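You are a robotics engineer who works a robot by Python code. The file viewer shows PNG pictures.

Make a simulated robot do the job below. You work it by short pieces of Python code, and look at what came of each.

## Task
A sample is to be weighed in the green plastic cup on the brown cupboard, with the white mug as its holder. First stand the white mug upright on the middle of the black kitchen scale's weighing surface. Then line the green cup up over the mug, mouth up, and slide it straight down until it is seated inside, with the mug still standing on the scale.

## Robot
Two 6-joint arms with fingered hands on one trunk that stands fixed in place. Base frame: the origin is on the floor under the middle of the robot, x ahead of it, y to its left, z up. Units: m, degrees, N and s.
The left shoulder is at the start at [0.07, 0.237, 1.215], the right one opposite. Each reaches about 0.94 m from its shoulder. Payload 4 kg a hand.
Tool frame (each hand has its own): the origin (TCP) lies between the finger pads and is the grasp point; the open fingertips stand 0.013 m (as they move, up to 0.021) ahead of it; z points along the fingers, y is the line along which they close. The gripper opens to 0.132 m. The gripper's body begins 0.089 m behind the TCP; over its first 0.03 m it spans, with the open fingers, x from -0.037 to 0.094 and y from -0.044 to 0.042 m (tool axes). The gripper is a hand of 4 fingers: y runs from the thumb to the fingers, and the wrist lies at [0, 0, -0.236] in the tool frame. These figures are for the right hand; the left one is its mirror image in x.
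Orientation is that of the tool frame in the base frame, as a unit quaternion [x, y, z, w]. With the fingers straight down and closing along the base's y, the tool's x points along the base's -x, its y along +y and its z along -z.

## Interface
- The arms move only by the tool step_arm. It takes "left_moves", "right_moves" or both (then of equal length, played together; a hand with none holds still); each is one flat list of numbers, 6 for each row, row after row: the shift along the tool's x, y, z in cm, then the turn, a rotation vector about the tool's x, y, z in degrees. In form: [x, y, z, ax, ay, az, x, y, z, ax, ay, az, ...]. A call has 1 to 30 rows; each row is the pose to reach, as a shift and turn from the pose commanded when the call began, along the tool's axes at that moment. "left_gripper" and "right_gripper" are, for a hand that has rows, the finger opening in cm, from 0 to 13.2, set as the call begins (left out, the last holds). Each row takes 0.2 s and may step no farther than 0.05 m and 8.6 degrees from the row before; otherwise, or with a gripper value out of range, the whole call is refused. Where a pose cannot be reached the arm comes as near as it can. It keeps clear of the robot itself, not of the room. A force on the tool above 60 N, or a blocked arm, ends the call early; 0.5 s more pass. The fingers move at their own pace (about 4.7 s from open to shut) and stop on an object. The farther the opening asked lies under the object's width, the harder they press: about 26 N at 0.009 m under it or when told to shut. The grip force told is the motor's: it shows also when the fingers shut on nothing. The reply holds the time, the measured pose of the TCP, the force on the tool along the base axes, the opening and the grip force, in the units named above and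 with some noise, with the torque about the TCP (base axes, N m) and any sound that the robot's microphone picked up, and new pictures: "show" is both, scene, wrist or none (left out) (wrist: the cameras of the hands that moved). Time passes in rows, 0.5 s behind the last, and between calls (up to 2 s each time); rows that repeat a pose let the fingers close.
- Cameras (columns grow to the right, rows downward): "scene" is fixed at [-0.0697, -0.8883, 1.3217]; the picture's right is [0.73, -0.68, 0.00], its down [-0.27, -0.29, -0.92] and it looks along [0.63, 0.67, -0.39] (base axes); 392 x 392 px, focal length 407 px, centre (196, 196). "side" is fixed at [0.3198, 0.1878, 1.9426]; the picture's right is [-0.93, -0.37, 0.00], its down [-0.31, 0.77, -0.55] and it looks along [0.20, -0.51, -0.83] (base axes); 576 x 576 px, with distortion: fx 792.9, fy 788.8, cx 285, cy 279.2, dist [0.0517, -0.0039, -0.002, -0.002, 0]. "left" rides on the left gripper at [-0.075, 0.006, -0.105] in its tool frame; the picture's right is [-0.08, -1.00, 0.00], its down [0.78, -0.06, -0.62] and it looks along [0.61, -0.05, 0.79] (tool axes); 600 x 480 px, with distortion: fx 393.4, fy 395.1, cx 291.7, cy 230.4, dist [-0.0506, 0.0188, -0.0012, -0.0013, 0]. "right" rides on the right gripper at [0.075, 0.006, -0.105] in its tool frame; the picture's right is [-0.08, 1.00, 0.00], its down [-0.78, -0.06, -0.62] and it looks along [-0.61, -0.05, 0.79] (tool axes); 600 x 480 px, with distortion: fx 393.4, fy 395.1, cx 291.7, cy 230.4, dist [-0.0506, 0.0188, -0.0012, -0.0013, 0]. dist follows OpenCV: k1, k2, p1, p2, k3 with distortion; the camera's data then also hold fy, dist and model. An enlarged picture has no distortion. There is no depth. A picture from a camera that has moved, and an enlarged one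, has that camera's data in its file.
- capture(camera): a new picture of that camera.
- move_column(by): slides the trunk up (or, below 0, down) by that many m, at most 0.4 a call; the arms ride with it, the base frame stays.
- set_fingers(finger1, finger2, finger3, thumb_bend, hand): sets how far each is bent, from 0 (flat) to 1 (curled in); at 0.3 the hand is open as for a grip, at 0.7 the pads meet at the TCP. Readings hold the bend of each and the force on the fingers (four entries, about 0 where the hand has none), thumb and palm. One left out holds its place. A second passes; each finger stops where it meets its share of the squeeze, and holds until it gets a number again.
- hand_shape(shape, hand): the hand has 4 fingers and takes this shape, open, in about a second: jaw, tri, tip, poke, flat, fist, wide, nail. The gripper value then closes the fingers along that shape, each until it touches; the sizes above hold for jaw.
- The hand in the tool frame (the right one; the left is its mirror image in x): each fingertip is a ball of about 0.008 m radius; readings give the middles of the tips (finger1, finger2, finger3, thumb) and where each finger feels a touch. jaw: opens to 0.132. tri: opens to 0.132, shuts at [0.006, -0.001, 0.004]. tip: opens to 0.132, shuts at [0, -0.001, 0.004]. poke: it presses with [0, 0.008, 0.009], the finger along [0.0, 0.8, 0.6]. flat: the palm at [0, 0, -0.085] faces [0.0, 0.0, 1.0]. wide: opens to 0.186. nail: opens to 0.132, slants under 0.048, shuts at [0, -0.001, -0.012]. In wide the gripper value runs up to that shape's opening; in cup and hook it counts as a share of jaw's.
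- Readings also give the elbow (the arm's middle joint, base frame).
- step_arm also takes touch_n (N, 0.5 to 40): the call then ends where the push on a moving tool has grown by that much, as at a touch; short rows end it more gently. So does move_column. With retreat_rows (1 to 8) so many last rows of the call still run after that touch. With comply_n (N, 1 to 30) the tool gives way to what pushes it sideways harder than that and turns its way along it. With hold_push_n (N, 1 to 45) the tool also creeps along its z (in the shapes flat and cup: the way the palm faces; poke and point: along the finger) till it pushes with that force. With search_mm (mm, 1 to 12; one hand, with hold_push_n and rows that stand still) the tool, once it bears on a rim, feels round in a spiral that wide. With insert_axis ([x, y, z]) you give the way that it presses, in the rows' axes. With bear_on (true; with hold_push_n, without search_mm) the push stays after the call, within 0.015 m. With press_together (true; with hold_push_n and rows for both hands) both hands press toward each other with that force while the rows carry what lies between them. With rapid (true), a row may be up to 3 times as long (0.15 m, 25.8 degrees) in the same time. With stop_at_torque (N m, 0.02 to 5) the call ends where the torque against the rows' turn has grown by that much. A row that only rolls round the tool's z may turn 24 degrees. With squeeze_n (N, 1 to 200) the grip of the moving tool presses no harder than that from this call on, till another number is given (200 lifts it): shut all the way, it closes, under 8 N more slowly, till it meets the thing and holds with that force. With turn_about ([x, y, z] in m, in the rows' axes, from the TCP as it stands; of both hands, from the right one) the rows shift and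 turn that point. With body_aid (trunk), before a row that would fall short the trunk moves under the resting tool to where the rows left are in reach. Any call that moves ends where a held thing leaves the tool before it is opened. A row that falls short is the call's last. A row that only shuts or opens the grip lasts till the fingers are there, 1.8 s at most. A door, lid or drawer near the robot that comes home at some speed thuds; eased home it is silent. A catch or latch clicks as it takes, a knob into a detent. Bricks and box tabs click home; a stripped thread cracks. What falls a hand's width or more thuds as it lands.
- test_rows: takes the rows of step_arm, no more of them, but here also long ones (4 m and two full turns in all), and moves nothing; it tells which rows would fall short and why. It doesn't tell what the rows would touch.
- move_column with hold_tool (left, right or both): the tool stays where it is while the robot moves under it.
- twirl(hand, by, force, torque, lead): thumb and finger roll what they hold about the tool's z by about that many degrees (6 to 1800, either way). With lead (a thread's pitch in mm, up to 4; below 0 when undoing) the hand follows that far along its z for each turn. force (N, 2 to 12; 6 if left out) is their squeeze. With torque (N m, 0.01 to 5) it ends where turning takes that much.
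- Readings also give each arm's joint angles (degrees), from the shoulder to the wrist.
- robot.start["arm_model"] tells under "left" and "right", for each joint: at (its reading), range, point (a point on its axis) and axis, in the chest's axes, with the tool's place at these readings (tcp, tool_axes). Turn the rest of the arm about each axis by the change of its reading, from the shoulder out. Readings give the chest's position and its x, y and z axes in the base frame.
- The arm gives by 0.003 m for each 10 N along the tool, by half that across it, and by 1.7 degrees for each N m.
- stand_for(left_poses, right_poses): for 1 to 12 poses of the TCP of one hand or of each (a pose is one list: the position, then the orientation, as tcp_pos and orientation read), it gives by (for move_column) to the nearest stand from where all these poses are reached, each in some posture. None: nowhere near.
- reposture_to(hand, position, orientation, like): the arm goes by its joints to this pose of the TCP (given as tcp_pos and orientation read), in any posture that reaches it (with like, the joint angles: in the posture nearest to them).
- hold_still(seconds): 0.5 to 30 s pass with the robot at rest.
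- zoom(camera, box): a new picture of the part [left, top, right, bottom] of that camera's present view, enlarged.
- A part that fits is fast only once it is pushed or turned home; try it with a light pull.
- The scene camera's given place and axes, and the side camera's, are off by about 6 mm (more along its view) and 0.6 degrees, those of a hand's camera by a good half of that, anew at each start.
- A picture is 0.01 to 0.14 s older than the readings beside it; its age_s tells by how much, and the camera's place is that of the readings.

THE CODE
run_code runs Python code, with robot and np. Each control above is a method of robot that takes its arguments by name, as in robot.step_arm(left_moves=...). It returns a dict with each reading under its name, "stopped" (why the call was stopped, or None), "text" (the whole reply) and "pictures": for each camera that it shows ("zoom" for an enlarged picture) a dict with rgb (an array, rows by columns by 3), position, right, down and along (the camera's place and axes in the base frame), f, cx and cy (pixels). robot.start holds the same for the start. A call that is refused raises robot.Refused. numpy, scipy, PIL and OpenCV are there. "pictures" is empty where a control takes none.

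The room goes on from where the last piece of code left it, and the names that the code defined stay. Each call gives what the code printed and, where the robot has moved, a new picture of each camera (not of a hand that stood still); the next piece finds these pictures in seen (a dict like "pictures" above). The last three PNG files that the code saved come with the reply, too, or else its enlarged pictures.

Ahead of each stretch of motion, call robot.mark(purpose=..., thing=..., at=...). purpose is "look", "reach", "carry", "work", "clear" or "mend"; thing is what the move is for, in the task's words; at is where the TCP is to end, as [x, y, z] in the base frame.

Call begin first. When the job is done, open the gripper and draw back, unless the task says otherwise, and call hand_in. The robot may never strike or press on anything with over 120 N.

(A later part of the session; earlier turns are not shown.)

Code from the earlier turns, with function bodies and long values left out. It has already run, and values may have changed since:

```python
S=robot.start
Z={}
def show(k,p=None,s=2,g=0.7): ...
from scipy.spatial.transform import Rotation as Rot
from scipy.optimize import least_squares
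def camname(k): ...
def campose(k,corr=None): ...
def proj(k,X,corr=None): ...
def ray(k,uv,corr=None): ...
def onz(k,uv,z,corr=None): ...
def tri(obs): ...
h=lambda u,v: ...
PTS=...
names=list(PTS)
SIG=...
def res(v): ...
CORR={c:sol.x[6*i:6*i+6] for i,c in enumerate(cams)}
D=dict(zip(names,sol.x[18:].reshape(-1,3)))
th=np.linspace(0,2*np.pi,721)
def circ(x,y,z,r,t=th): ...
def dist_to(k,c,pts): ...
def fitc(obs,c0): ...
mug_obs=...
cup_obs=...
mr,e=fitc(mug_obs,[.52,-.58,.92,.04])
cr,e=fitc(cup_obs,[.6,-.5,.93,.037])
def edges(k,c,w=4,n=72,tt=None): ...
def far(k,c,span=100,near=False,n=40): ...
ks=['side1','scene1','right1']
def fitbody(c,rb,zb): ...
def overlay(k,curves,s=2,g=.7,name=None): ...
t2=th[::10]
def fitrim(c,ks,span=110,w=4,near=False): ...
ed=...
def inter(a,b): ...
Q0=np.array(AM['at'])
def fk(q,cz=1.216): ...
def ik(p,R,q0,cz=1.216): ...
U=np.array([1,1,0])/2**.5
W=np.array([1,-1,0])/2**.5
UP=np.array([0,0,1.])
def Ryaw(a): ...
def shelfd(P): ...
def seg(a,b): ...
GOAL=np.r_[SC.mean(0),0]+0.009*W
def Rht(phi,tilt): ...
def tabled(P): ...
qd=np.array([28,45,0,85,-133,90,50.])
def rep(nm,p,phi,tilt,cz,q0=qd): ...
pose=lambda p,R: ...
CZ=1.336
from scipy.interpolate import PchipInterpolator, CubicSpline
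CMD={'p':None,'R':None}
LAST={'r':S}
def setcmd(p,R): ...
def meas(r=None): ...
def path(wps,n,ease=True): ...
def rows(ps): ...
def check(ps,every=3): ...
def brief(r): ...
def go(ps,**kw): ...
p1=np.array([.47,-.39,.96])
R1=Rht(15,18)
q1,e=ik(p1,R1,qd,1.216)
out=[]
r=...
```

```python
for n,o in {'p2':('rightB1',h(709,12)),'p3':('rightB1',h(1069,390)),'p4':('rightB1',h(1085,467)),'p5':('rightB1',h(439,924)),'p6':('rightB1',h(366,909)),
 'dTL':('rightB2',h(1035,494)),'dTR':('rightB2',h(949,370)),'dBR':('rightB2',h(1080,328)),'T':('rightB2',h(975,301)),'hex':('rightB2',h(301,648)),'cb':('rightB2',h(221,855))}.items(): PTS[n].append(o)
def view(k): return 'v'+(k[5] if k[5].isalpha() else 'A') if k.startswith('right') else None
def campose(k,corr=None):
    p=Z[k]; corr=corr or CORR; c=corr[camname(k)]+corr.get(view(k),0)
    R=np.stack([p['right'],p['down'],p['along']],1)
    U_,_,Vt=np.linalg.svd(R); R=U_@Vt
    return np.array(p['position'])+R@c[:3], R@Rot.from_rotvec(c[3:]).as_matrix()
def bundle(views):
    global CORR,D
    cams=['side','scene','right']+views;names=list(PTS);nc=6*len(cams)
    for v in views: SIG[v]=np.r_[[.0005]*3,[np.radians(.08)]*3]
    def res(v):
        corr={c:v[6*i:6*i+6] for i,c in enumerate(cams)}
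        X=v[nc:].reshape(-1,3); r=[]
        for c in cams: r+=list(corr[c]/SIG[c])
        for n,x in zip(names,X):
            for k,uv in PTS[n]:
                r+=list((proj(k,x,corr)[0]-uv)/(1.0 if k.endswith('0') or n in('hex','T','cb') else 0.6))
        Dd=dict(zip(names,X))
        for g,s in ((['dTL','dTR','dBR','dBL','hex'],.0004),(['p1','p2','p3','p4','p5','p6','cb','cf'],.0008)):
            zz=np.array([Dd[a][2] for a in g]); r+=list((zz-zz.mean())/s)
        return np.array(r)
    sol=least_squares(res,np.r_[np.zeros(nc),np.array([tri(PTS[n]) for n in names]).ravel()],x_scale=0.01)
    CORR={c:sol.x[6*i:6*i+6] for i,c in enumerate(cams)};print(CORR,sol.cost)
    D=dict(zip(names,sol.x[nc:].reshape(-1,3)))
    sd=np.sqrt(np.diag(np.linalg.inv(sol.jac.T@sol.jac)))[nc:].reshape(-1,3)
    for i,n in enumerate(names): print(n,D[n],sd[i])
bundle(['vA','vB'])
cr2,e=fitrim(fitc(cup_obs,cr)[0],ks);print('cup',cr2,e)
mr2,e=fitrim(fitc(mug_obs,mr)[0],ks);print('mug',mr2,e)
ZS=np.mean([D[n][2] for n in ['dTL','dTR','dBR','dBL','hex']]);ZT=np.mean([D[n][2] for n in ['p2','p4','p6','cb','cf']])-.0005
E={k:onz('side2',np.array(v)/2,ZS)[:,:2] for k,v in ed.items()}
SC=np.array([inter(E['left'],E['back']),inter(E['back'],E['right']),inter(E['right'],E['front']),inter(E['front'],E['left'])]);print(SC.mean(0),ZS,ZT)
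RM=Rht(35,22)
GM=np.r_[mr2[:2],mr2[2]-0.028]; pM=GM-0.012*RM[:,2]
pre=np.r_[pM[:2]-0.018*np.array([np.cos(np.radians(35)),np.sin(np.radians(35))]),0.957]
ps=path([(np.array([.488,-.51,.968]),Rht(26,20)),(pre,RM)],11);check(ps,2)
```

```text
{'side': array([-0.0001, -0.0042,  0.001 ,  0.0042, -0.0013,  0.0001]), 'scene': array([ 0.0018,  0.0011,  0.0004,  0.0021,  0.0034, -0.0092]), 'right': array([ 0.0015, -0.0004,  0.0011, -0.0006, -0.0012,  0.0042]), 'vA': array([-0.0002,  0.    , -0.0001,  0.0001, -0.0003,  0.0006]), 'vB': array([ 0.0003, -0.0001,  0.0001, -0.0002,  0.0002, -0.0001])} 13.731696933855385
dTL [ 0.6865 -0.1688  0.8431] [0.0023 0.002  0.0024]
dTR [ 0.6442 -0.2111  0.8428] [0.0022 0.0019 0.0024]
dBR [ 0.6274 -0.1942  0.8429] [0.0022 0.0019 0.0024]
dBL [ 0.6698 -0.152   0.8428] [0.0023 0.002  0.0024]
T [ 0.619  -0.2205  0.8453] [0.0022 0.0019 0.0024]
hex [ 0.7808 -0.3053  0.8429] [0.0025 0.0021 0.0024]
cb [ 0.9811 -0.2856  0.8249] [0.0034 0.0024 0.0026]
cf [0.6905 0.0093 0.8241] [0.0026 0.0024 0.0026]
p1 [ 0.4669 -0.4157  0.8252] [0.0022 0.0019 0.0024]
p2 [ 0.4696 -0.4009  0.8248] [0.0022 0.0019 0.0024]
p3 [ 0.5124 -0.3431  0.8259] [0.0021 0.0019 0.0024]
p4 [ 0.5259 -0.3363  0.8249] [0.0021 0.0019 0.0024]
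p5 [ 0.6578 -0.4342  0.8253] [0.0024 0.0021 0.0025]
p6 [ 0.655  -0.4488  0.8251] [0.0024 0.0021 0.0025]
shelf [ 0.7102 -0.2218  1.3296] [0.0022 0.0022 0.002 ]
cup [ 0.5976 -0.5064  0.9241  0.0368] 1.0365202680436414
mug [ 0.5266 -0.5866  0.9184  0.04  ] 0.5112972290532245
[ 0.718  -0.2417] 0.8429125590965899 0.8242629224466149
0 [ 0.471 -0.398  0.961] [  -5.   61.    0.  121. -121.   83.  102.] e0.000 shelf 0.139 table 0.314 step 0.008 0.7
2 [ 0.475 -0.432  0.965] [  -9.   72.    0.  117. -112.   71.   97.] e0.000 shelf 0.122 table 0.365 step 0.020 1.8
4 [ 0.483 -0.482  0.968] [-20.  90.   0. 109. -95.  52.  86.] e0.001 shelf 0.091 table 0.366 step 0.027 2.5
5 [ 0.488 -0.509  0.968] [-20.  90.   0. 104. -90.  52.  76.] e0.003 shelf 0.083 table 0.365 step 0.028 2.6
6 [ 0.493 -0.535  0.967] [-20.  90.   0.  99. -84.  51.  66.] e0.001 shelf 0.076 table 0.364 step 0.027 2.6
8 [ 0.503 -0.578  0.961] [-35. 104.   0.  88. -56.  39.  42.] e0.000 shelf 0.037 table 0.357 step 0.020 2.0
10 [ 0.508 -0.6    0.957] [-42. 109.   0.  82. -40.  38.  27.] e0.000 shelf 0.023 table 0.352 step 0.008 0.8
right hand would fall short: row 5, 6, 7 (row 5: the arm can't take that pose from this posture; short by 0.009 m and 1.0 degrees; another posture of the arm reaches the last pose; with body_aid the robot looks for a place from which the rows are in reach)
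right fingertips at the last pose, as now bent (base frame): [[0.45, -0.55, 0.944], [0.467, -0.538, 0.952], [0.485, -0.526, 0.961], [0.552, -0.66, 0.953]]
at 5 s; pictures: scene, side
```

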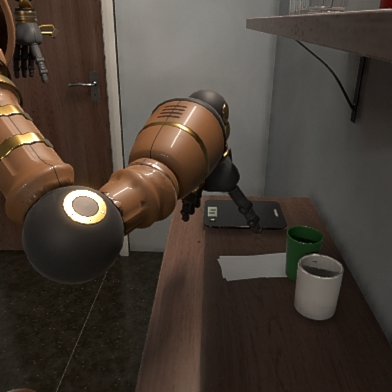

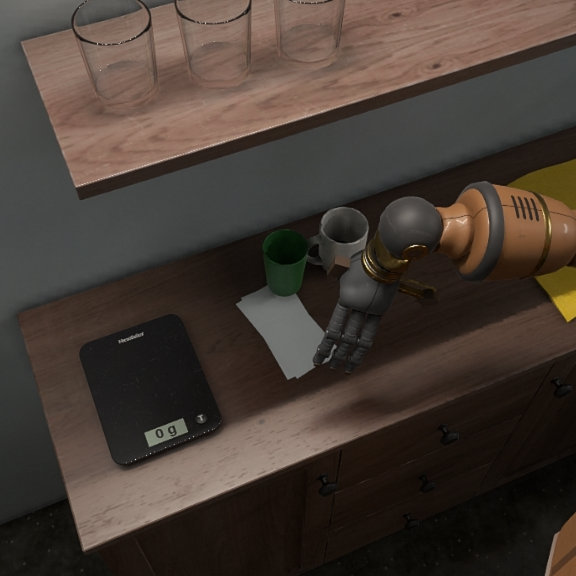

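```python
RM=Rht(35,20)
GM=np.r_[mr2[:2],mr2[2]-0.028]; pM=GM-0.012*RM[:,2]
pre=np.r_[pM[:2]-0.003*np.array([np.cos(np.radians(35)),np.sin(np.radians(35))]),0.950]
ps=path([(np.array([.516,-.50,.968]),Rht(27,17)),(np.array([.521,-.572,.963]),Rht(33,19)),(pre,RM)],11);check(ps,1)
```

```text
0 [ 0.475 -0.397  0.961] [  -3.   58.    0.  121. -122.   85.  100.] e0.000 shelf 0.137 table 0.302 step 0.009 0.9
1 [ 0.483 -0.41   0.963] [  -2.   59.    0.  118. -121.   85.   97.] e0.000 shelf 0.127 table 0.306 step 0.015 1.6
2 [ 0.492 -0.428  0.965] [   0.   60.    0.  114. -118.   85.   91.] e0.000 shelf 0.116 table 0.310 step 0.021 2.1
3 [ 0.503 -0.45   0.967] [   2.   61.    0.  109. -116.   84.   85.] e0.000 shelf 0.110 table 0.316 step 0.024 2.5
4 [ 0.511 -0.475  0.968] [   4.   62.    0.  104. -113.   84.   78.] e0.000 shelf 0.108 table 0.322 step 0.027 2.6
5 [ 0.516 -0.502  0.968] [   5.   63.    0.   99. -111.   83.   71.] e0.000 shelf 0.108 table 0.330 step 0.027 2.6
6 [ 0.519 -0.529  0.967] [   5.   64.    0.   94. -108.   82.   65.] e0.000 shelf 0.109 table 0.338 step 0.027 2.3
7 [ 0.521 -0.553  0.965] [   6.   65.    0.   90. -105.   80.   58.] e0.000 shelf 0.112 table 0.344 step 0.025 2.1
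8 [ 0.521 -0.572  0.963] [   6.   66.    0.   86. -103.   80.   53.] e0.000 shelf 0.116 table 0.347 step 0.019 1.8
9 [ 0.521 -0.584  0.956] [   7.   65.    0.   83. -103.   79.   48.] e0.000 shelf 0.124 table 0.344 step 0.014 1.4
10 [ 0.521 -0.591  0.95 ] [   7.   65.    0.   81. -102.   79.   46.] e0.000 shelf 0.130 table 0.342 step 0.009 0.8
every row is in reach
right fingertips at the last pose, as now bent (base frame): [[0.462, -0.541, 0.937], [0.48, -0.529, 0.945], [0.497, -0.517, 0.953], [0.565, -0.651, 0.946]]
at 5 s; pictures: scene, side
```

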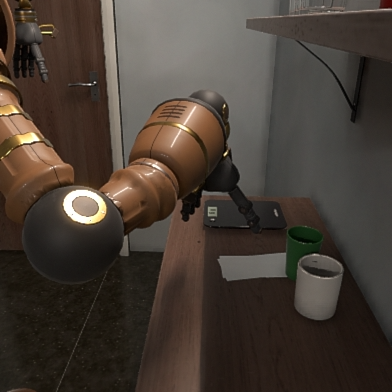

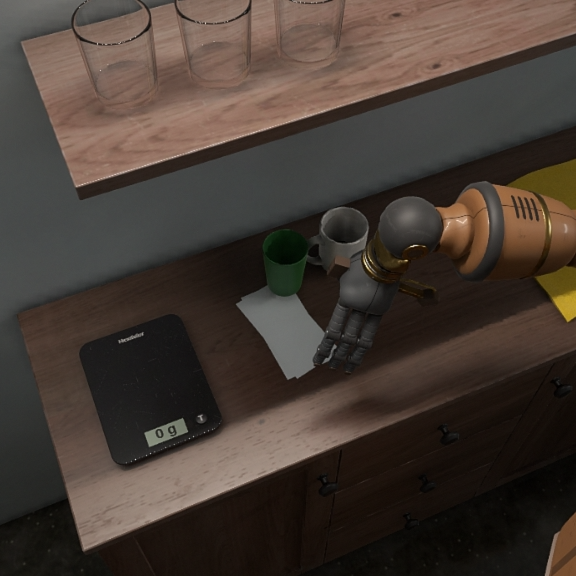

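```python
robot.mark(purpose='reach',thing='white mug',at=pM.tolist())
r=go(ps,right_gripper=11.2,show='wrist')
Z['rightC0']=r['pictures']['right']
overlay('rightC0',[circ(*mr2,t2),circ(*cr2,t2),circ(*mr2[:3],.035,t2)])
```

```text
stopped None
time_s: 7.6
right_tcp_pos: [0.5195, -0.591, 0.95]
right_orientation: [-0.295, 0.939, 0.054, 0.166]
right_wrist_force: [0.3, 0.0, 0.7]
right_wrist_torque: [0.0, 0.02, -0.01]
right_grip_width: 0.1118
right_gripper_force: 0.0
right_shape: jaw
right_bend: [0.36, 0.36, 0.36, 0.36]
right_finger forces: [0.0, 0.0, 0.0, 0.0, 0.0, 0.0]
right_fingertips: [[0.0229, 0.0645, 0.0058], [-0.0002, 0.0634, 0.0052], [-0.0238, 0.0644, 0.0051], [0.0001, -0.0657, 0.0025]]
right_joint angles: [6.7, 65.2, 0.0, 81.3, -101.6, 78.3, 46.2]
right_elbow: [0.1195, -0.5633, 1.1696]
right joints allow a turn about the tool's z of: [120.0, -210.0]
trunk travel left (down, up): [-0.798, 0.142]
chest position: [-0.0, -0.0015, 1.3139]
err mm [-1.2651 -0.3261 -0.    ] deg [ 0.2281  0.0212 -0.0832]
at 8 s; pictures: scene, right, side, rightC0.png
```

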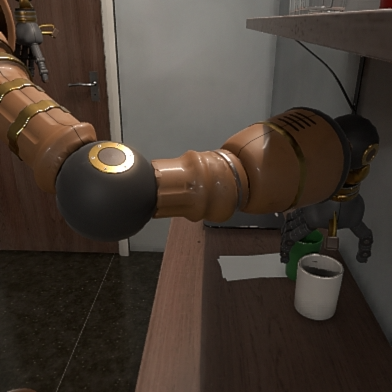

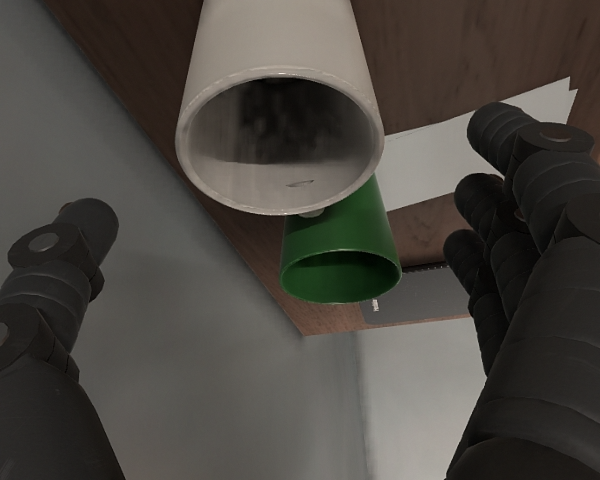

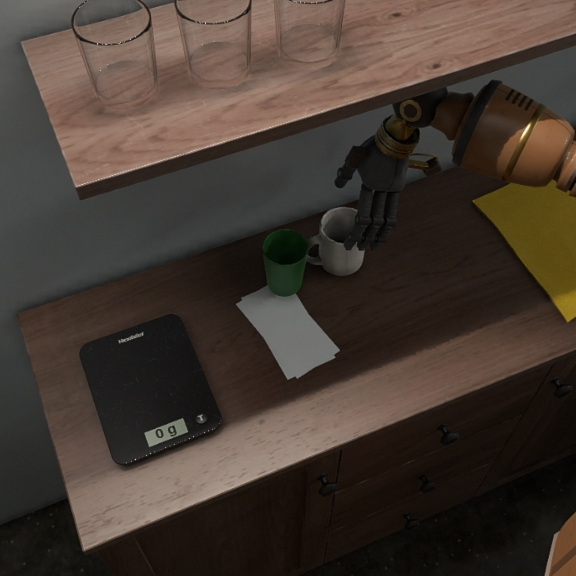

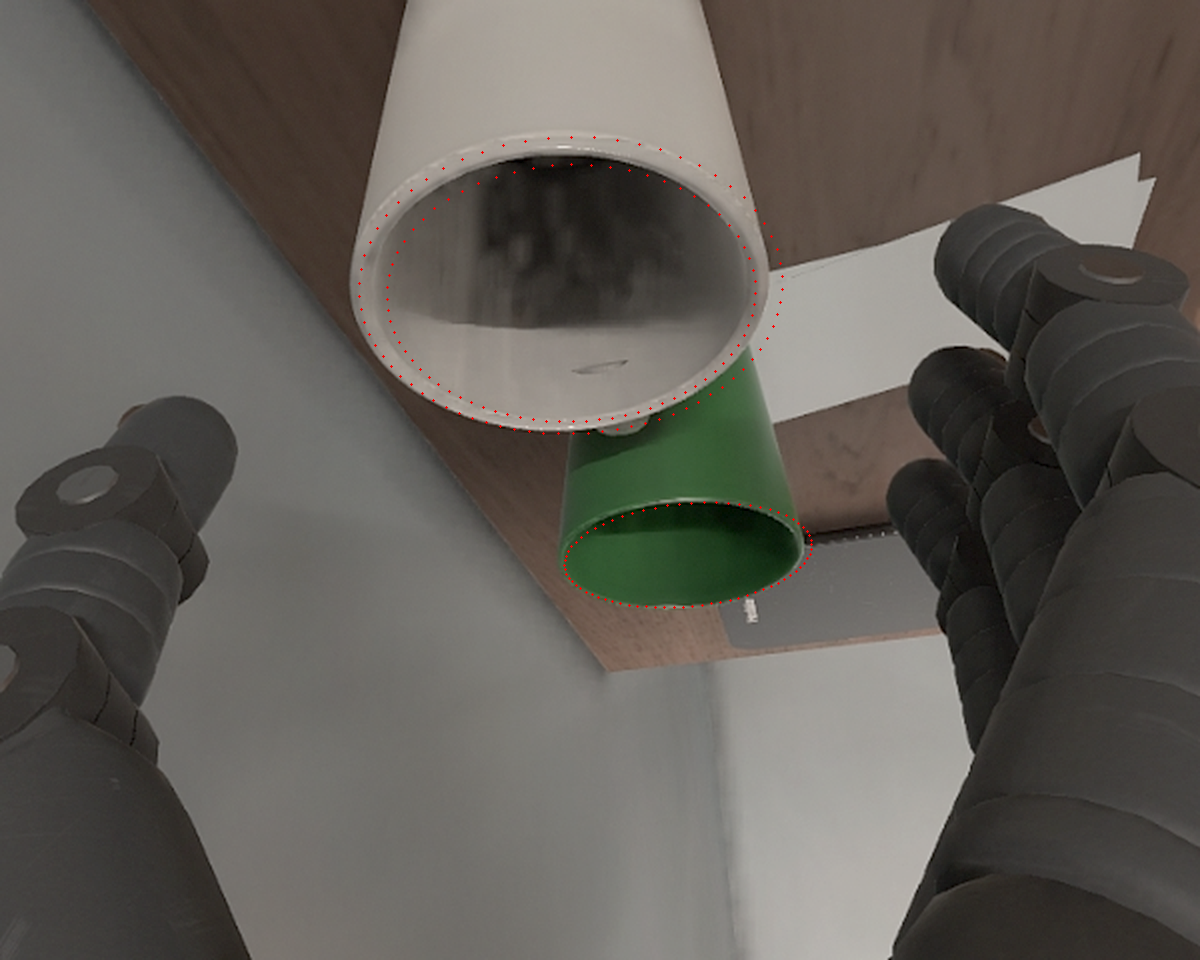

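```python
for n,o in {'p1':h(1139,153),'p2':h(1156,177),'cb':h(608,672),'hex':h(751,609)}.items(): PTS[n].append(('rightC0',o))
bundle(['vA','vB','vC'])
p,R=meas();tips=np.array(LAST['r']['right_fingertips'])
print(2*proj('rightC0',p+tips@R.T))
Z['rightC1']=robot.zoom(camera='right',box=[160,40,400,232])['pictures']['zoom']
Z['rightC2']=robot.zoom(camera='right',box=[260,190,420,318])['pictures']['zoom']
mug_obs['rightC0']=[h(350,285),h(560,431),h(769,282),h(560,131)]
mr3,e=fitrim(fitc(mug_obs,mr2)[0],ks+['rightC0']);print(mr3,e)
def circT(v,t=th):
    Rr=Rot.from_rotvec([v[4],v[5],0]).as_matrix()
    return v[:3]+np.c_[v[3]*np.cos(t),v[3]*np.sin(t),0*t]@Rr.T
def dcurve(P,pts):
    pts=np.array(pts,float);i=np.argmin(np.linalg.norm(P[None,:-1]-pts[:,None],axis=2),1);tg=P[i+1]-P[np.where(i>0,i-1,-2)];tg/=np.linalg.norm(tg,axis=1,keepdims=True);d=pts-P[i]
    return tg[:,0]*d[:,1]-tg[:,1]*d[:,0]
cup_obs['rightC0']=[h(559,555),h(680,496),h(805,542),h(680,607)]
cr3,e=fitrim(fitc(cup_obs,cr2)[0],ks+['rightC0']);print(cr3,e)
s=least_squares(lambda v:np.concatenate([dcurve(proj(k,circT(v)),pp) for k,pp in cup_obs.items()]),np.r_[cr3,0,0],x_scale=.01);print('cup tilt',s.x,np.degrees(s.x[4:]),np.std(s.fun))
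s=least_squares(lambda v:np.concatenate([dcurve(proj(k,circT(v)),pp) for k,pp in mug_obs.items()]),np.r_[mr3,0,0],x_scale=.01);print('mug tilt',s.x,np.degrees(s.x[4:]),np.std(s.fun))
overlay('rightC1',[circ(*mr3,t2),circ(*mr3[:3],.035,t2)]);overlay('rightC2',[circ(*cr3,t2)])
```

```text
{'side': array([-0.0003, -0.0041,  0.0007,  0.0039, -0.0025,  0.0005]), 'scene': array([ 0.0022,  0.0015,  0.0001,  0.0021,  0.0036, -0.0097]), 'right': array([ 0.0017, -0.0003,  0.0025, -0.0009, -0.0006,  0.0047]), 'vA': array([-0.0002,  0.    , -0.0001, -0.    , -0.0003,  0.0005]), 'vB': array([ 0.0002, -0.0002,  0.0003,  0.0002, -0.0002, -0.0002]), 'vC': array([ 0.0002,  0.0001, -0.0001, -0.0003,  0.0004,  0.0004])} 15.083202508336814
dTL [ 0.6884 -0.168   0.8419] [0.0017 0.0015 0.0022]
dTR [ 0.646  -0.2104  0.8415] [0.0016 0.0015 0.0022]
dBR [ 0.6291 -0.1935  0.8416] [0.0016 0.0015 0.0022]
dBL [ 0.6716 -0.1512  0.8416] [0.0016 0.0015 0.0022]
T [ 0.6208 -0.2198  0.844 ] [0.0016 0.0015 0.0022]
hex [ 0.7828 -0.3047  0.8416] [0.0018 0.0016 0.0022]
cb [ 0.9838 -0.285   0.8234] [0.0025 0.0018 0.0023]
cf [0.6924 0.0103 0.8227] [0.002  0.002  0.0023]
p1 [ 0.4686 -0.4154  0.8236] [0.0017 0.0016 0.0021]
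p2 [ 0.4712 -0.4005  0.8232] [0.0017 0.0016 0.0021]
p3 [ 0.514  -0.3426  0.8245] [0.0017 0.0015 0.0021]
p4 [ 0.5275 -0.3358  0.8235] [0.0016 0.0015 0.0021]
p5 [ 0.6597 -0.4339  0.8238] [0.0017 0.0017 0.0022]
p6 [ 0.6569 -0.4485  0.8236] [0.0017 0.0017 0.0022]
shelf [ 0.7115 -0.2213  1.3293] [0.0019 0.0019 0.002 ]
[[994.3706 247.9021]
 [956.3357 383.5162]
 [934.8717 492.9238]
 [184.6877 444.1197]]
[ 0.5286 -0.5869  0.9167  0.0399] 0.5071018131386149
[ 0.5994 -0.5061  0.923   0.0366] 1.0053193980187964
cup tilt [ 0.5993 -0.5064  0.9233  0.0367  0.0357 -0.013 ] [ 2.0431 -0.7467] 1.0103512849249519
mug tilt [ 0.5283 -0.5872  0.9167  0.0397  0.0208 -0.0064] [ 1.1921 -0.3692] 1.3593958437061473
at 8 s; pictures: rightC1.png, rightC2.png
```

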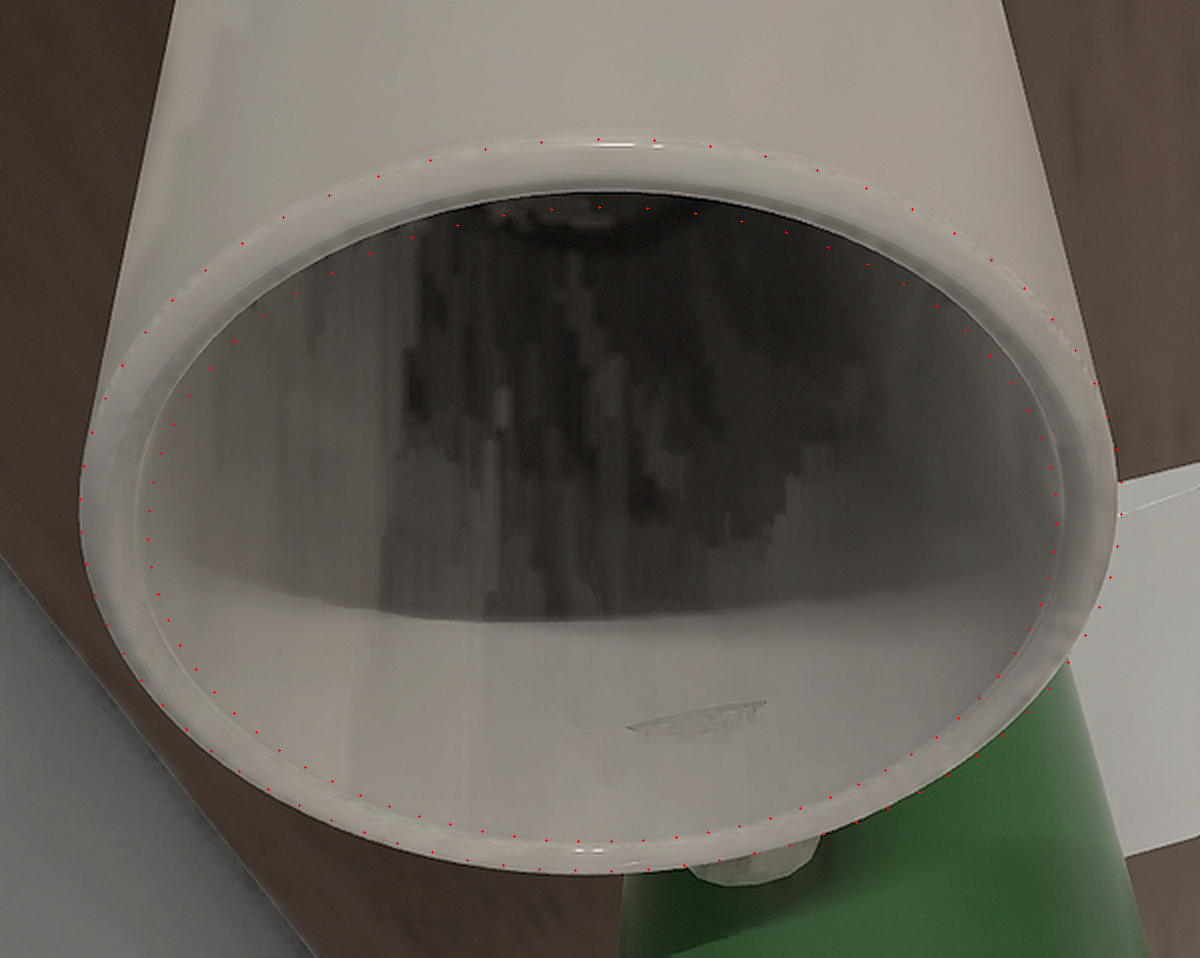

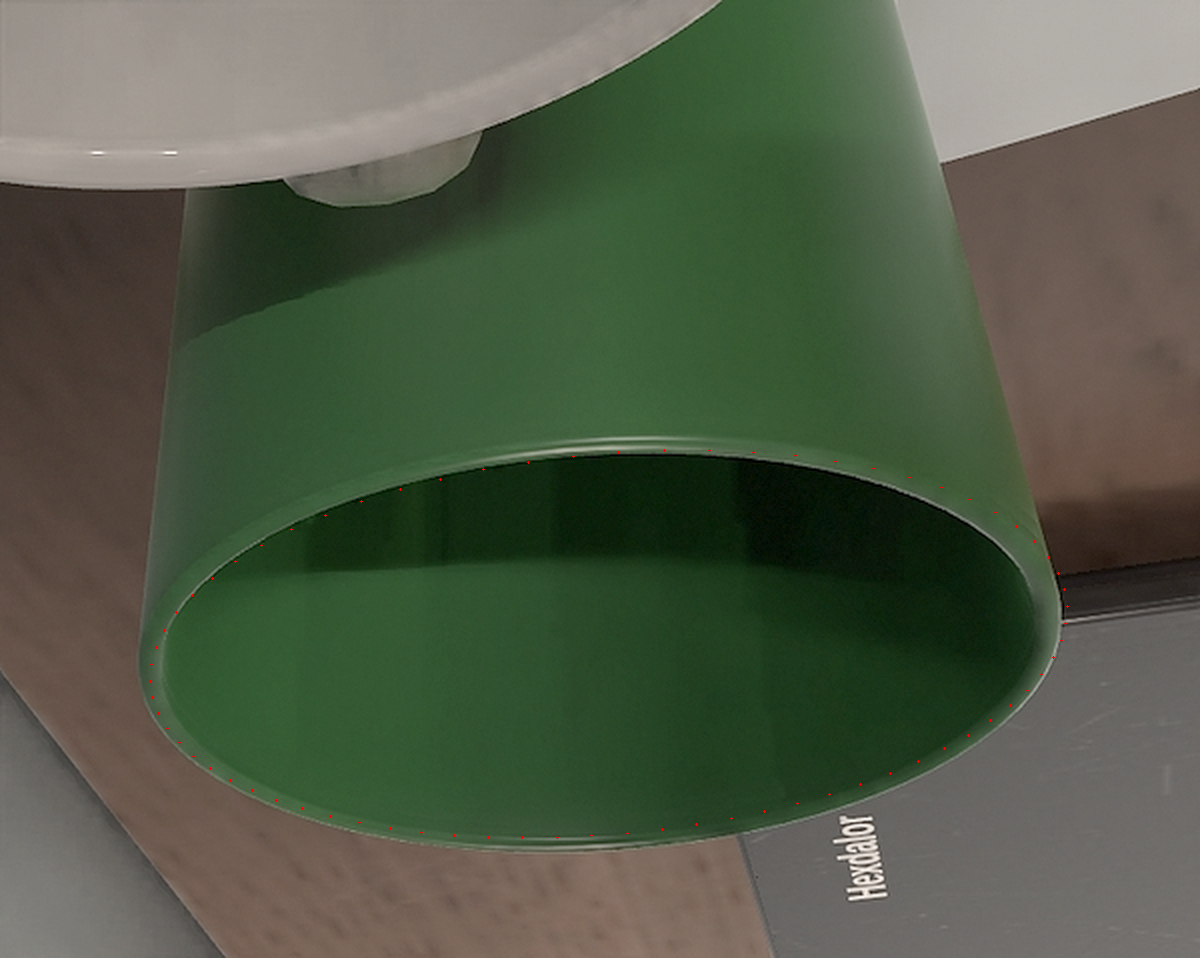

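```python
ZS=np.mean([D[n][2] for n in ['dTL','dTR','dBR','dBL','hex']]);ZT=np.mean([D[n][2] for n in ['p2','p4','p6','cb','cf']])-.0005
E={k:onz('side2',np.array(v)/2,ZS)[:,:2] for k,v in ed.items()}
SC=np.array([inter(E['left'],E['back']),inter(E['back'],E['right']),inter(E['right'],E['front']),inter(E['front'],E['left'])]);print(SC.mean(0),ZS,ZT)
GOAL=np.r_[SC.mean(0),0]+0.008*W
GM=np.array([.5285,-.587,.889]); pM=GM-RM@np.array([0,-.001,.005])+[0.0003,-0.0003,0]
robot.mark(purpose='reach',thing='white mug',at=pM.tolist())
r=go(path([(pM,RM)],5),right_gripper=9.8)
if not r['stopped']:
    r=go([(pM,RM)]*2,right_gripper=0,squeeze_n=18,show='wrist')
```

```text
[ 0.7199 -0.241 ] 0.8416343937902294 0.8227665083290443
stopped None
time_s: 9.2
right_tcp_pos: [0.5272, -0.5877, 0.8938]
right_orientation: [-0.294, 0.94, 0.053, 0.166]
right_wrist_force: [-0.2, -0.5, 1.2]
right_wrist_torque: [-0.01, 0.02, 0.03]
right_grip_width: 0.0966
right_gripper_force: 0.1
right_shape: jaw
right_bend: [0.41, 0.41, 0.41, 0.41]
right_finger forces: [0.0, 0.0, 0.0, 0.0, 0.1, 0.0]
right_fingertips: [[0.0235, 0.0562, 0.0051], [-0.0001, 0.0573, 0.0046], [-0.0234, 0.0568, 0.0045], [-0.0002, -0.0582, 0.0036]]
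right_joint angles: [8.9, 57.2, 0.0, 75.8, -109.0, 77.4, 41.8]
right_elbow: [0.1321, -0.5357, 1.128]
right joints allow a turn about the tool's z of: [130.0, -210.0]
trunk travel left (down, up): [-0.798, 0.142]
chest position: [-0.0001, -0.0014, 1.3139]
err mm [ 0.3744 -0.2383  0.1015] deg [ 0.1334  0.0122 -0.2437]
stopped None
time_s: 11.6
right_tcp_pos: [0.5273, -0.5878, 0.8936]
right_orientation: [-0.295, 0.94, 0.053, 0.165]
right_wrist_force: [-0.1, -1.1, -0.3]
right_mean force: [-0.11, 0.11, 0.01]
right_wrist_torque: [-0.03, -0.03, -0.01]
right_grip_width: 0.0692
right_gripper_force: 18.1
right_shape: jaw
right_bend: [0.52, 0.48, 0.51, 0.48]
right_finger forces: [5.3, 5.6, 6.5, 0.1, 18.2, 0.1]
right_fingertips: [[0.0231, 0.0375, 0.0044], [0.0002, 0.0456, 0.0049], [-0.0237, 0.0392, 0.0053], [0.0002, -0.0462, 0.0046]]
right_touch: [[0.0196, 0.0331, 0.0058], [-0.0004, 0.0389, 0.0064], [-0.0215, 0.0359, 0.0039], [-0.0001, -0.0402, 0.0032]]
right_joint angles: [8.9, 57.2, 0.0, 75.8, -109.0, 77.5, 41.8]
right_elbow: [0.1321, -0.5357, 1.128]
right joints allow a turn about the tool's z of: [130.0, -210.0]
trunk travel left (down, up): [-0.798, 0.142]
chest position: [0.0002, -0.0015, 1.3139]
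err mm [ 0.4744 -0.3383 -0.0985] deg [ 0.0805  0.1138 -0.1301]
at 12 s; pictures: scene, right, side
```

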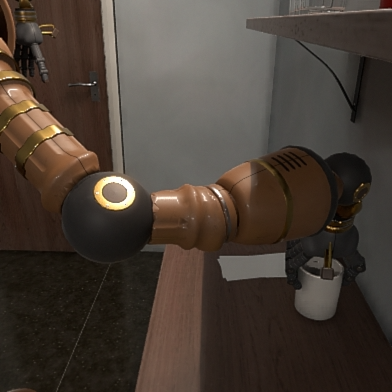

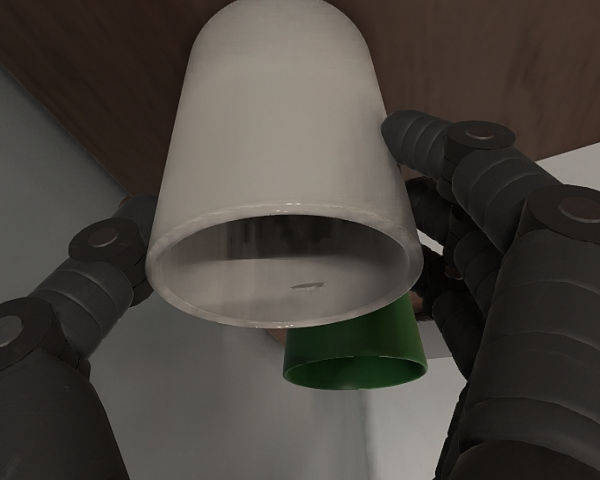

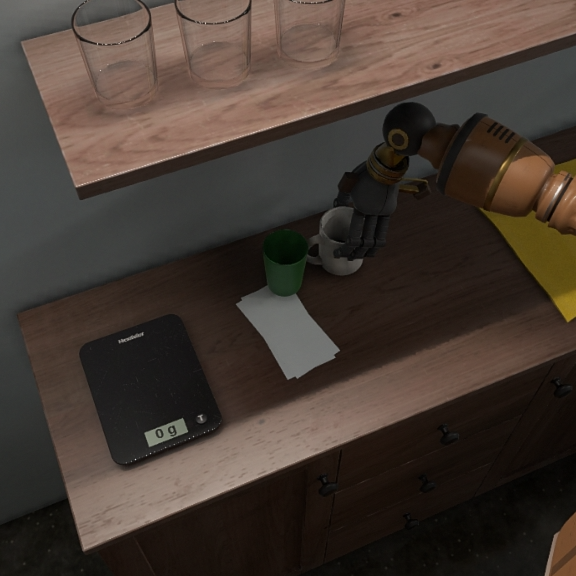

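```python
Z['rightD0']=LAST['r']['pictures']['right']
mr4,e=fitrim(mr3,['rightD0'],w=6) ; print(mr4,e)
pts=edges('rightD0',mr4,w=3,tt=far('rightD0',mr4,100,False,60))
s=least_squares(lambda v:dist_to('rightD0',[*v,.0399],pts),mr3[:3],x_scale=.01,diff_step=1e-4,loss='soft_l1');print('mug now',s.x)
pg,Rg=CMD['p'].copy(),CMD['R'].copy()
mugc=np.array([.5287,-.587,.9167]); MUGT=Rg.T@(mugc-pg)
hd=np.array([np.cos(np.radians(46)),np.sin(np.radians(46)),0])
BALLS=[(Rg.T@(mugc-[0,0,.03]-pg),.040),(Rg.T@(mugc+hd*.061-[0,0,.03]-pg),.009),(np.array([0,-.046,.005]),.009),(np.array([0,-.058,-.02]),.013),(np.array([.08,0,-.105]),.025)]
cupc=cr3[:3]
def cupd(p,R):
    o=[]
    for b,rr in BALLS:
        x=p+R@b; o.append(np.hypot(max(np.linalg.norm(x[:2]-cupc[:2])-.037,0),max(x[2]-.926,0))-rr)
    return np.array(o)
def mugpose(u,w,lift,phi):
    R=Rht(phi,20); return (u*U+w*W+UP*(mugc[2]+lift)-R@MUGT,R)
print(mugc@U,mugc@W,cupc@U,cupc@W,GOAL@U,GOAL@W)
dz=ZS-ZT
wps=[mugpose(-.050,.783,.010,37),mugpose(-.046,.735,.020,50),mugpose(-.008,.680,.026,58),mugpose(.066,.655,.035,58),mugpose(.21,.668,.050,54),mugpose(.315,.685,.046,51),mugpose(GOAL@U,GOAL@W,dz+.012,50)]
ps=path(wps,22)
for p,R in ps[:14]: print(np.round(cupd(p,R),3))
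check(ps,2)
```

```text
[ 0.5644 -0.5674  0.8999  0.054 ] 0.3822280962018756
mug now [ 0.5319 -0.5863  0.9167]
-0.04122432534317571 0.7889190357698309 0.06596360568501267 0.7817501087497588 0.3386013051854683 0.6874507509806862
[0.035 0.005 0.083 0.093 0.167]
[0.041 0.011 0.085 0.094 0.175]
[0.044 0.017 0.08  0.088 0.179]
[0.044 0.029 0.069 0.075 0.178]
[0.044 0.042 0.057 0.061 0.172]
[0.044 0.059 0.046 0.046 0.162]
[0.048 0.078 0.04  0.035 0.152]
[0.05  0.092 0.037 0.029 0.141]
[0.048 0.104 0.034 0.023 0.124]
[0.05  0.117 0.038 0.027 0.109]
[0.056 0.131 0.049 0.038 0.096]
[0.065 0.147 0.065 0.054 0.088]
[0.078 0.164 0.085 0.074 0.083]
[0.096 0.184 0.107 0.097 0.083]
0 [ 0.521 -0.589  0.9  ] [   8.   59.    0.   77. -107.   77.   41.] e0.000 shelf 0.175 table 0.299 step 0.008 0.9
2 [ 0.503 -0.581  0.909] [   3.   63.    0.   80. -101.   76.   37.] e0.000 shelf 0.162 table 0.308 step 0.014 4.0
4 [ 0.483 -0.545  0.915] [ -3.  67.   0.  88. -96.  75.  33.] e0.000 shelf 0.153 table 0.314 step 0.021 4.3
6 [ 0.474 -0.494  0.919] [ -5.  66.   0.  96. -98.  76.  35.] e0.000 shelf 0.154 table 0.318 step 0.027 2.5
8 [ 0.492 -0.44   0.926] [   2.   56.    0.  100. -108.   85.   41.] e0.000 shelf 0.154 table 0.295 step 0.031 0.0
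10 [ 0.531 -0.392  0.933] [  12.   42.    0.  100. -120.   96.   43.] e0.000 shelf 0.147 table 0.241 step 0.030 0.4
12 [ 0.581 -0.353  0.941] [  22.   30.    0.   94. -132.  103.   42.] e0.000 shelf 0.139 table 0.218 step 0.032 1.1
14 [ 0.628 -0.318  0.944] [  30.   21.    0.   87. -143.  104.   41.] e0.000 shelf 0.136 table 0.219 step 0.029 0.8
16 [ 0.671 -0.288  0.942] [  36.   15.    0.   78. -150.  102.   40.] e0.000 shelf 0.138 table 0.231 step 0.025 0.7
18 [ 0.702 -0.265  0.94 ] [  41.   11.    0.   71. -155.   99.   39.] e0.000 shelf 0.140 table 0.246 step 0.017 0.5
20 [ 0.719 -0.251  0.93 ] [  43.    8.    0.   65. -157.   96.   39.] e0.000 shelf 0.150 table 0.255 step 0.012 0.4
21 [ 0.724 -0.248  0.925] [  43.    8.    0.   63. -158.   94.   39.] e0.000 shelf 0.155 table 0.258 step 0.008 0.3
every row is in reach
right fingertips at the last pose, as now bent (base frame): [[0.682, -0.238, 0.912], [0.69, -0.217, 0.92], [0.708, -0.204, 0.928], [0.76, -0.276, 0.921]]
at 12 s; pictures: scene, side
```

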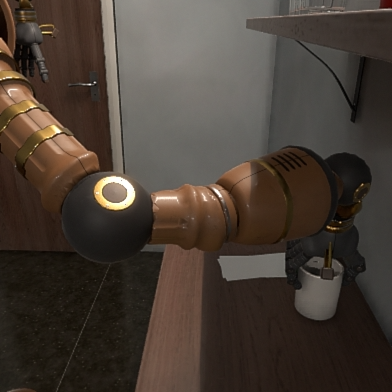

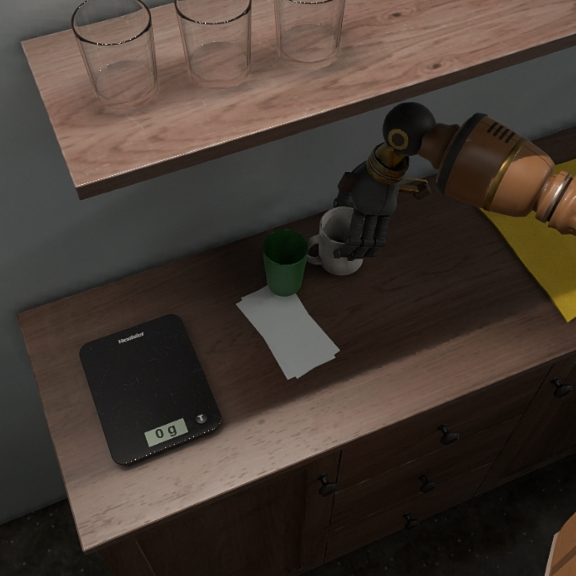

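```python
wps=[mugpose(-.048,.786,.013,36),mugpose(-.046,.735,.027,49),mugpose(-.008,.672,.032,57),mugpose(.066,.646,.040,57),mugpose(.21,.664,.052,54),mugpose(.315,.685,.047,51),mugpose(GOAL@U,GOAL@W,dz+.012,50)]
ps=path(wps,22)
print(np.array([cupd(p,R) for p,R in ps[2:]]).min(0))
tt=robot.test_rows(right_moves=rows(ps))['text'];print(tt);assert tt.startswith('every row')
robot.mark(purpose='carry',thing='white mug',at=mugpose(GOAL@U,GOAL@W,dz,50)[0].tolist())
r=go(ps,show='wrist')
p,R=meas();mc=p+R@MUGT;print('mug rim expected',mc)
Z['rightE0']=r['pictures']['right']
Z['side5']=robot.zoom(camera='side',box=[50,280,250,480])['pictures']['zoom']
cv_=[circ(*mc,.0399,t2),circ(mc[0],mc[1],mc[2]-.091,.0371,t2),np.array([GOAL+[0,0,ZS]])]
overlay('rightE0',cv_);overlay('side5',cv_)
```

```text
[0.0411 0.0133 0.0425 0.0337 0.0878]
every row is in reach
right fingertips at the last pose, as now bent (base frame): [[0.682, -0.238, 0.912], [0.69, -0.217, 0.92], [0.708, -0.204, 0.928], [0.76, -0.276, 0.921]]
stopped None
time_s: 16.5
right_tcp_pos: [0.7242, -0.2473, 0.9229]
right_orientation: [-0.418, 0.892, 0.074, 0.156]
right_wrist_force: [0.7, -0.3, -3.0]
right_wrist_torque: [-0.03, 0.0, -0.02]
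right_grip_width: 0.0689
right_gripper_force: 17.4
right_shape: jaw
right_bend: [0.52, 0.48, 0.51, 0.48]
right_finger forces: [5.8, 5.7, 6.8, 0.1, 18.6, 0.1]
right_fingertips: [[0.0231, 0.0375, 0.0044], [0.0002, 0.0456, 0.0049], [-0.0237, 0.0392, 0.0053], [0.0002, -0.0462, 0.0046]]
right_touch: [[0.0198, 0.0327, 0.0057], [-0.0004, 0.0394, 0.0047], [-0.0219, 0.0352, 0.0044], [0.0005, -0.039, 0.0032]]
right_joint angles: [43.4, 7.7, 0.0, 63.1, -158.2, 94.5, 39.1]
right_elbow: [0.3341, -0.286, 1.078]
right joints allow a turn about the tool's z of: [130.0, -210.0]
trunk travel left (down, up): [-0.798, 0.142]
chest position: [0.0003, 0.0009, 1.3157]
err mm [ 0.3627  0.3049 -1.6663] deg [-0.031   0.1454  0.2327]
mug rim expected [ 0.7259 -0.2463  0.9459]
at 16 s; pictures: scene, right, side, rightE0.png, side5.png
```

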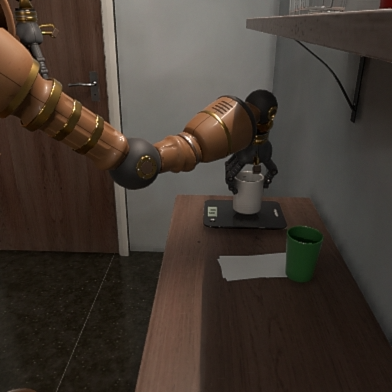

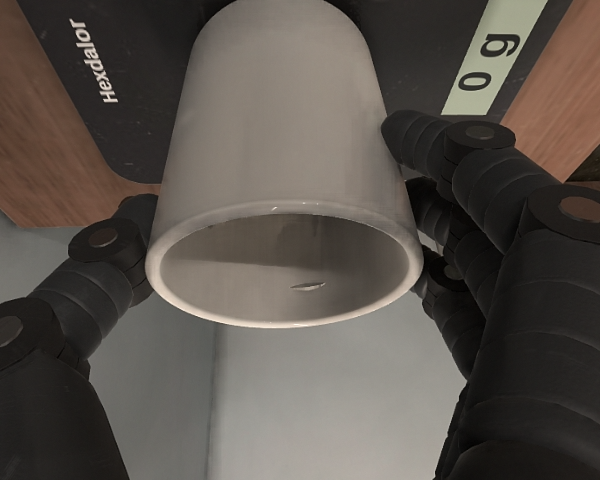

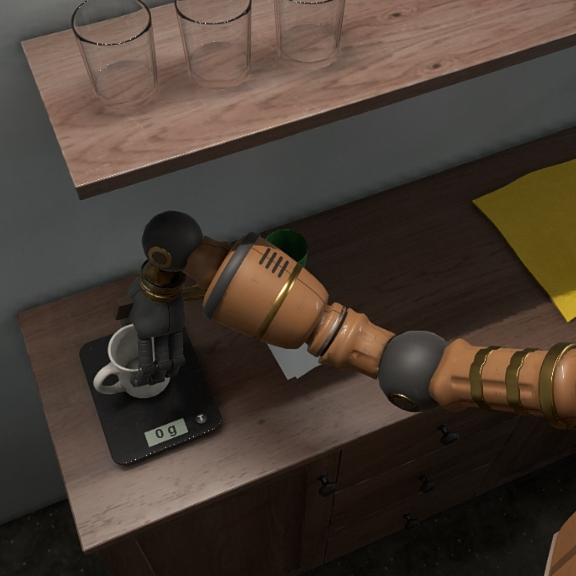

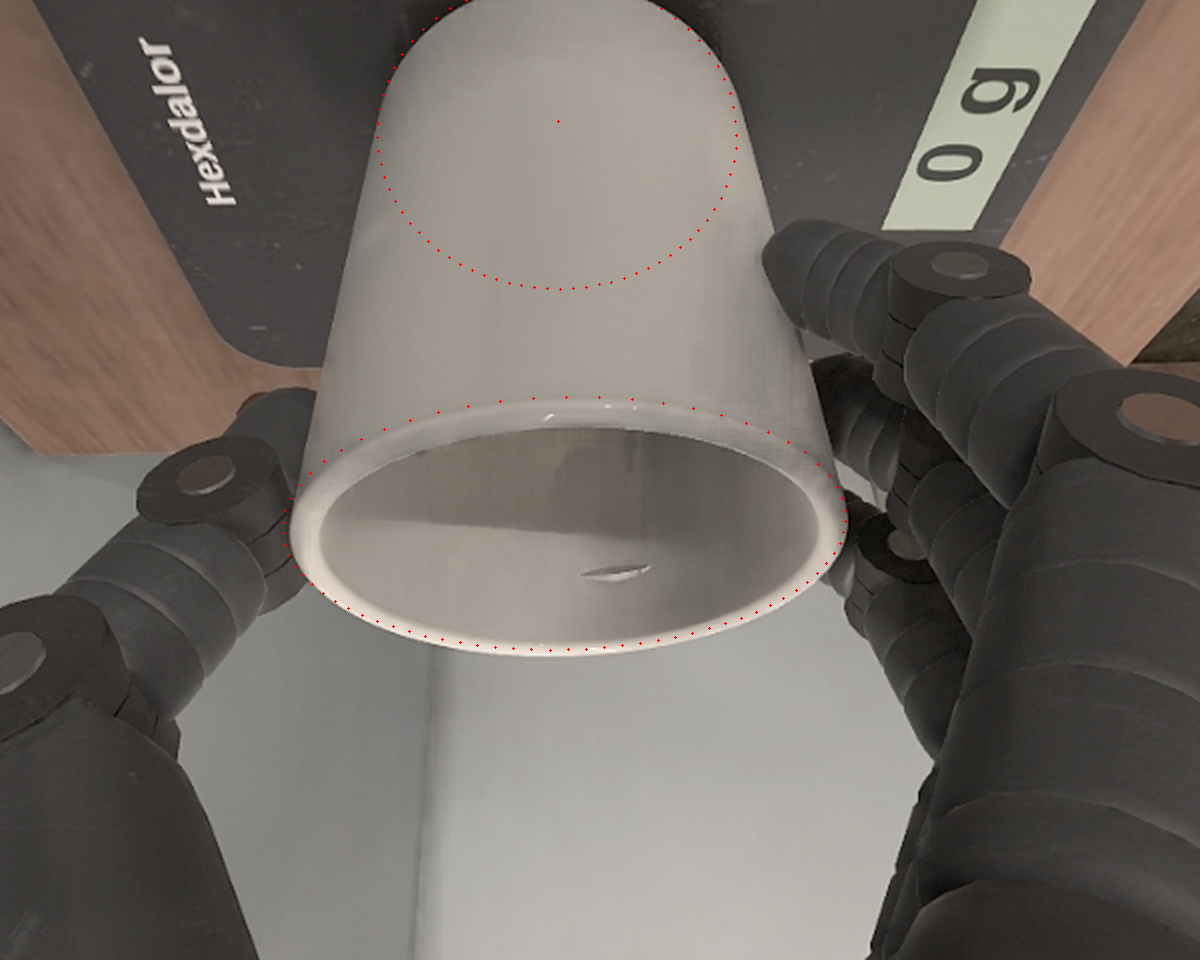

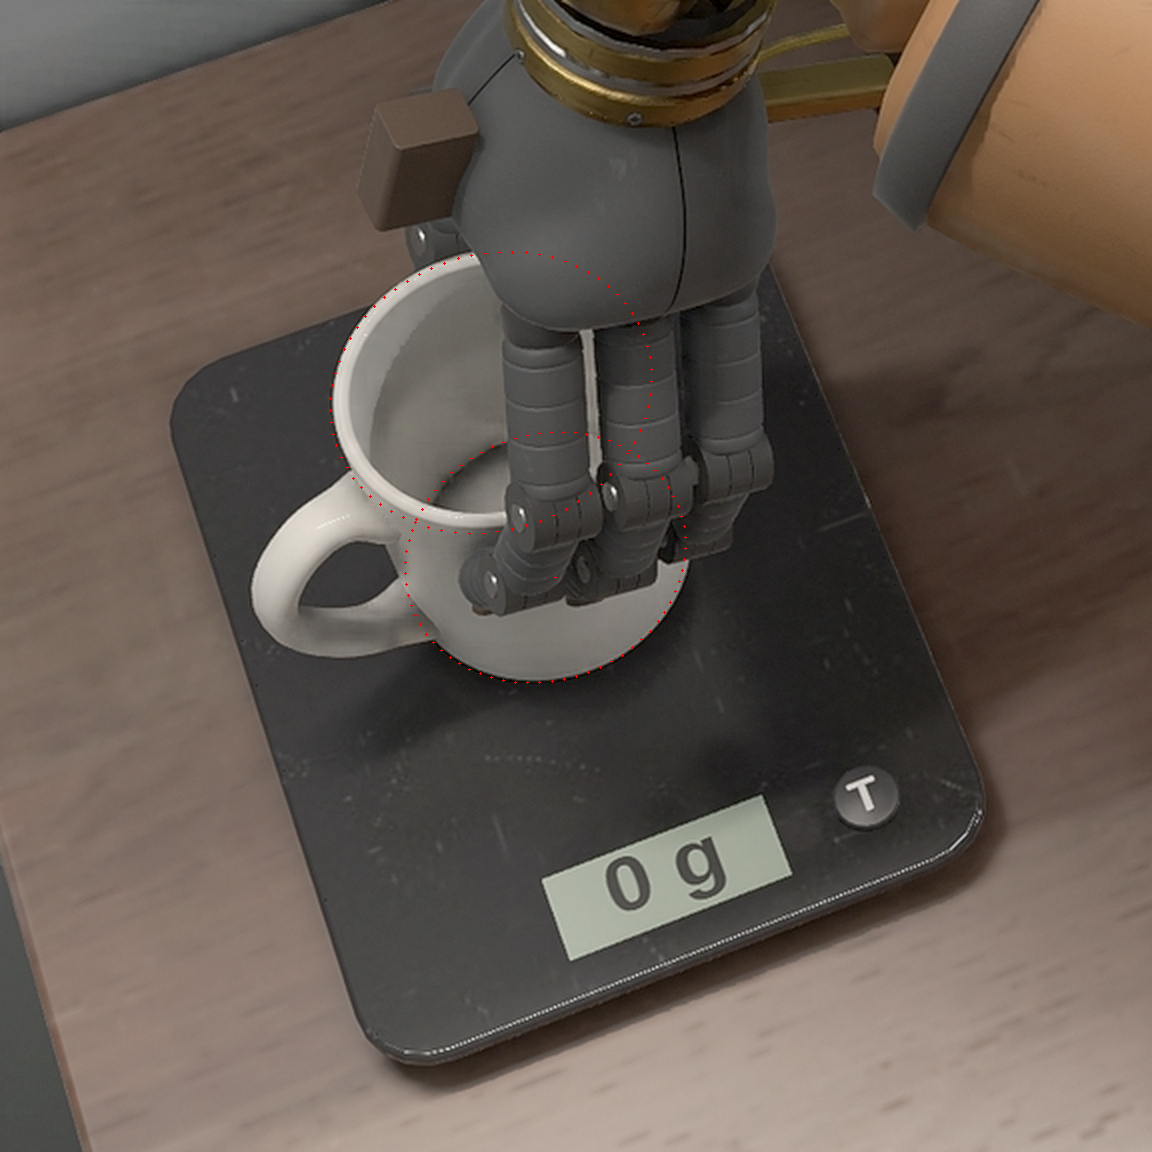

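```python
p0,R0=CMD['p'].copy(),CMD['R'].copy()
robot.mark(purpose='carry',thing='white mug',at=(p0-[0,0,.012]).tolist())
r=go([(p0-[0,0,d],R0) for d in (.004,.007,.009,.0105,.012,.0135,.015,.0165)],touch_n=3.0,show='wrist')
```

```text
stopped stopped in row 8 (right hand): the force on the tool changed by as much as was asked; the commanded pose now lies on the row's line, as far along as the tool got
time_s: 18.5
right_tcp_pos: [0.725, -0.2476, 0.912]
right_orientation: [-0.418, 0.892, 0.073, 0.156]
right_wrist_force: [-0.2, -0.4, -0.7]
right_wrist_torque: [-0.01, -0.01, 0.02]
right_grip_width: 0.0689
right_gripper_force: 18.7
right_shape: jaw
right_bend: [0.52, 0.48, 0.51, 0.48]
right_finger forces: [5.9, 5.7, 6.7, 0.1, 18.5, 0.0]
right_fingertips: [[0.0231, 0.0375, 0.0044], [0.0002, 0.0456, 0.0049], [-0.0237, 0.0392, 0.0053], [0.0002, -0.0462, 0.0046]]
right_touch: [[0.0194, 0.0336, 0.006], [-0.0004, 0.0385, 0.0055], [-0.0223, 0.0353, 0.004], [0.0005, -0.0394, 0.0031]]
right_joint angles: [43.0, 7.6, 0.0, 61.8, -158.2, 92.9, 38.6]
right_elbow: [0.333, -0.2849, 1.0743]
right joints allow a turn about the tool's z of: [130.0, -210.0]
trunk travel left (down, up): [-0.797, 0.143]
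chest position: [-0.0002, 0.0011, 1.3157]
stopped in row 8 (right hand): the force on the tool changed by as much as was asked; the commanded pose now lies on the row's line, as far along as the tool got
err mm [0. 0. 0.] deg [0. 0. 0.]
at 19 s; pictures: scene, right, side
```

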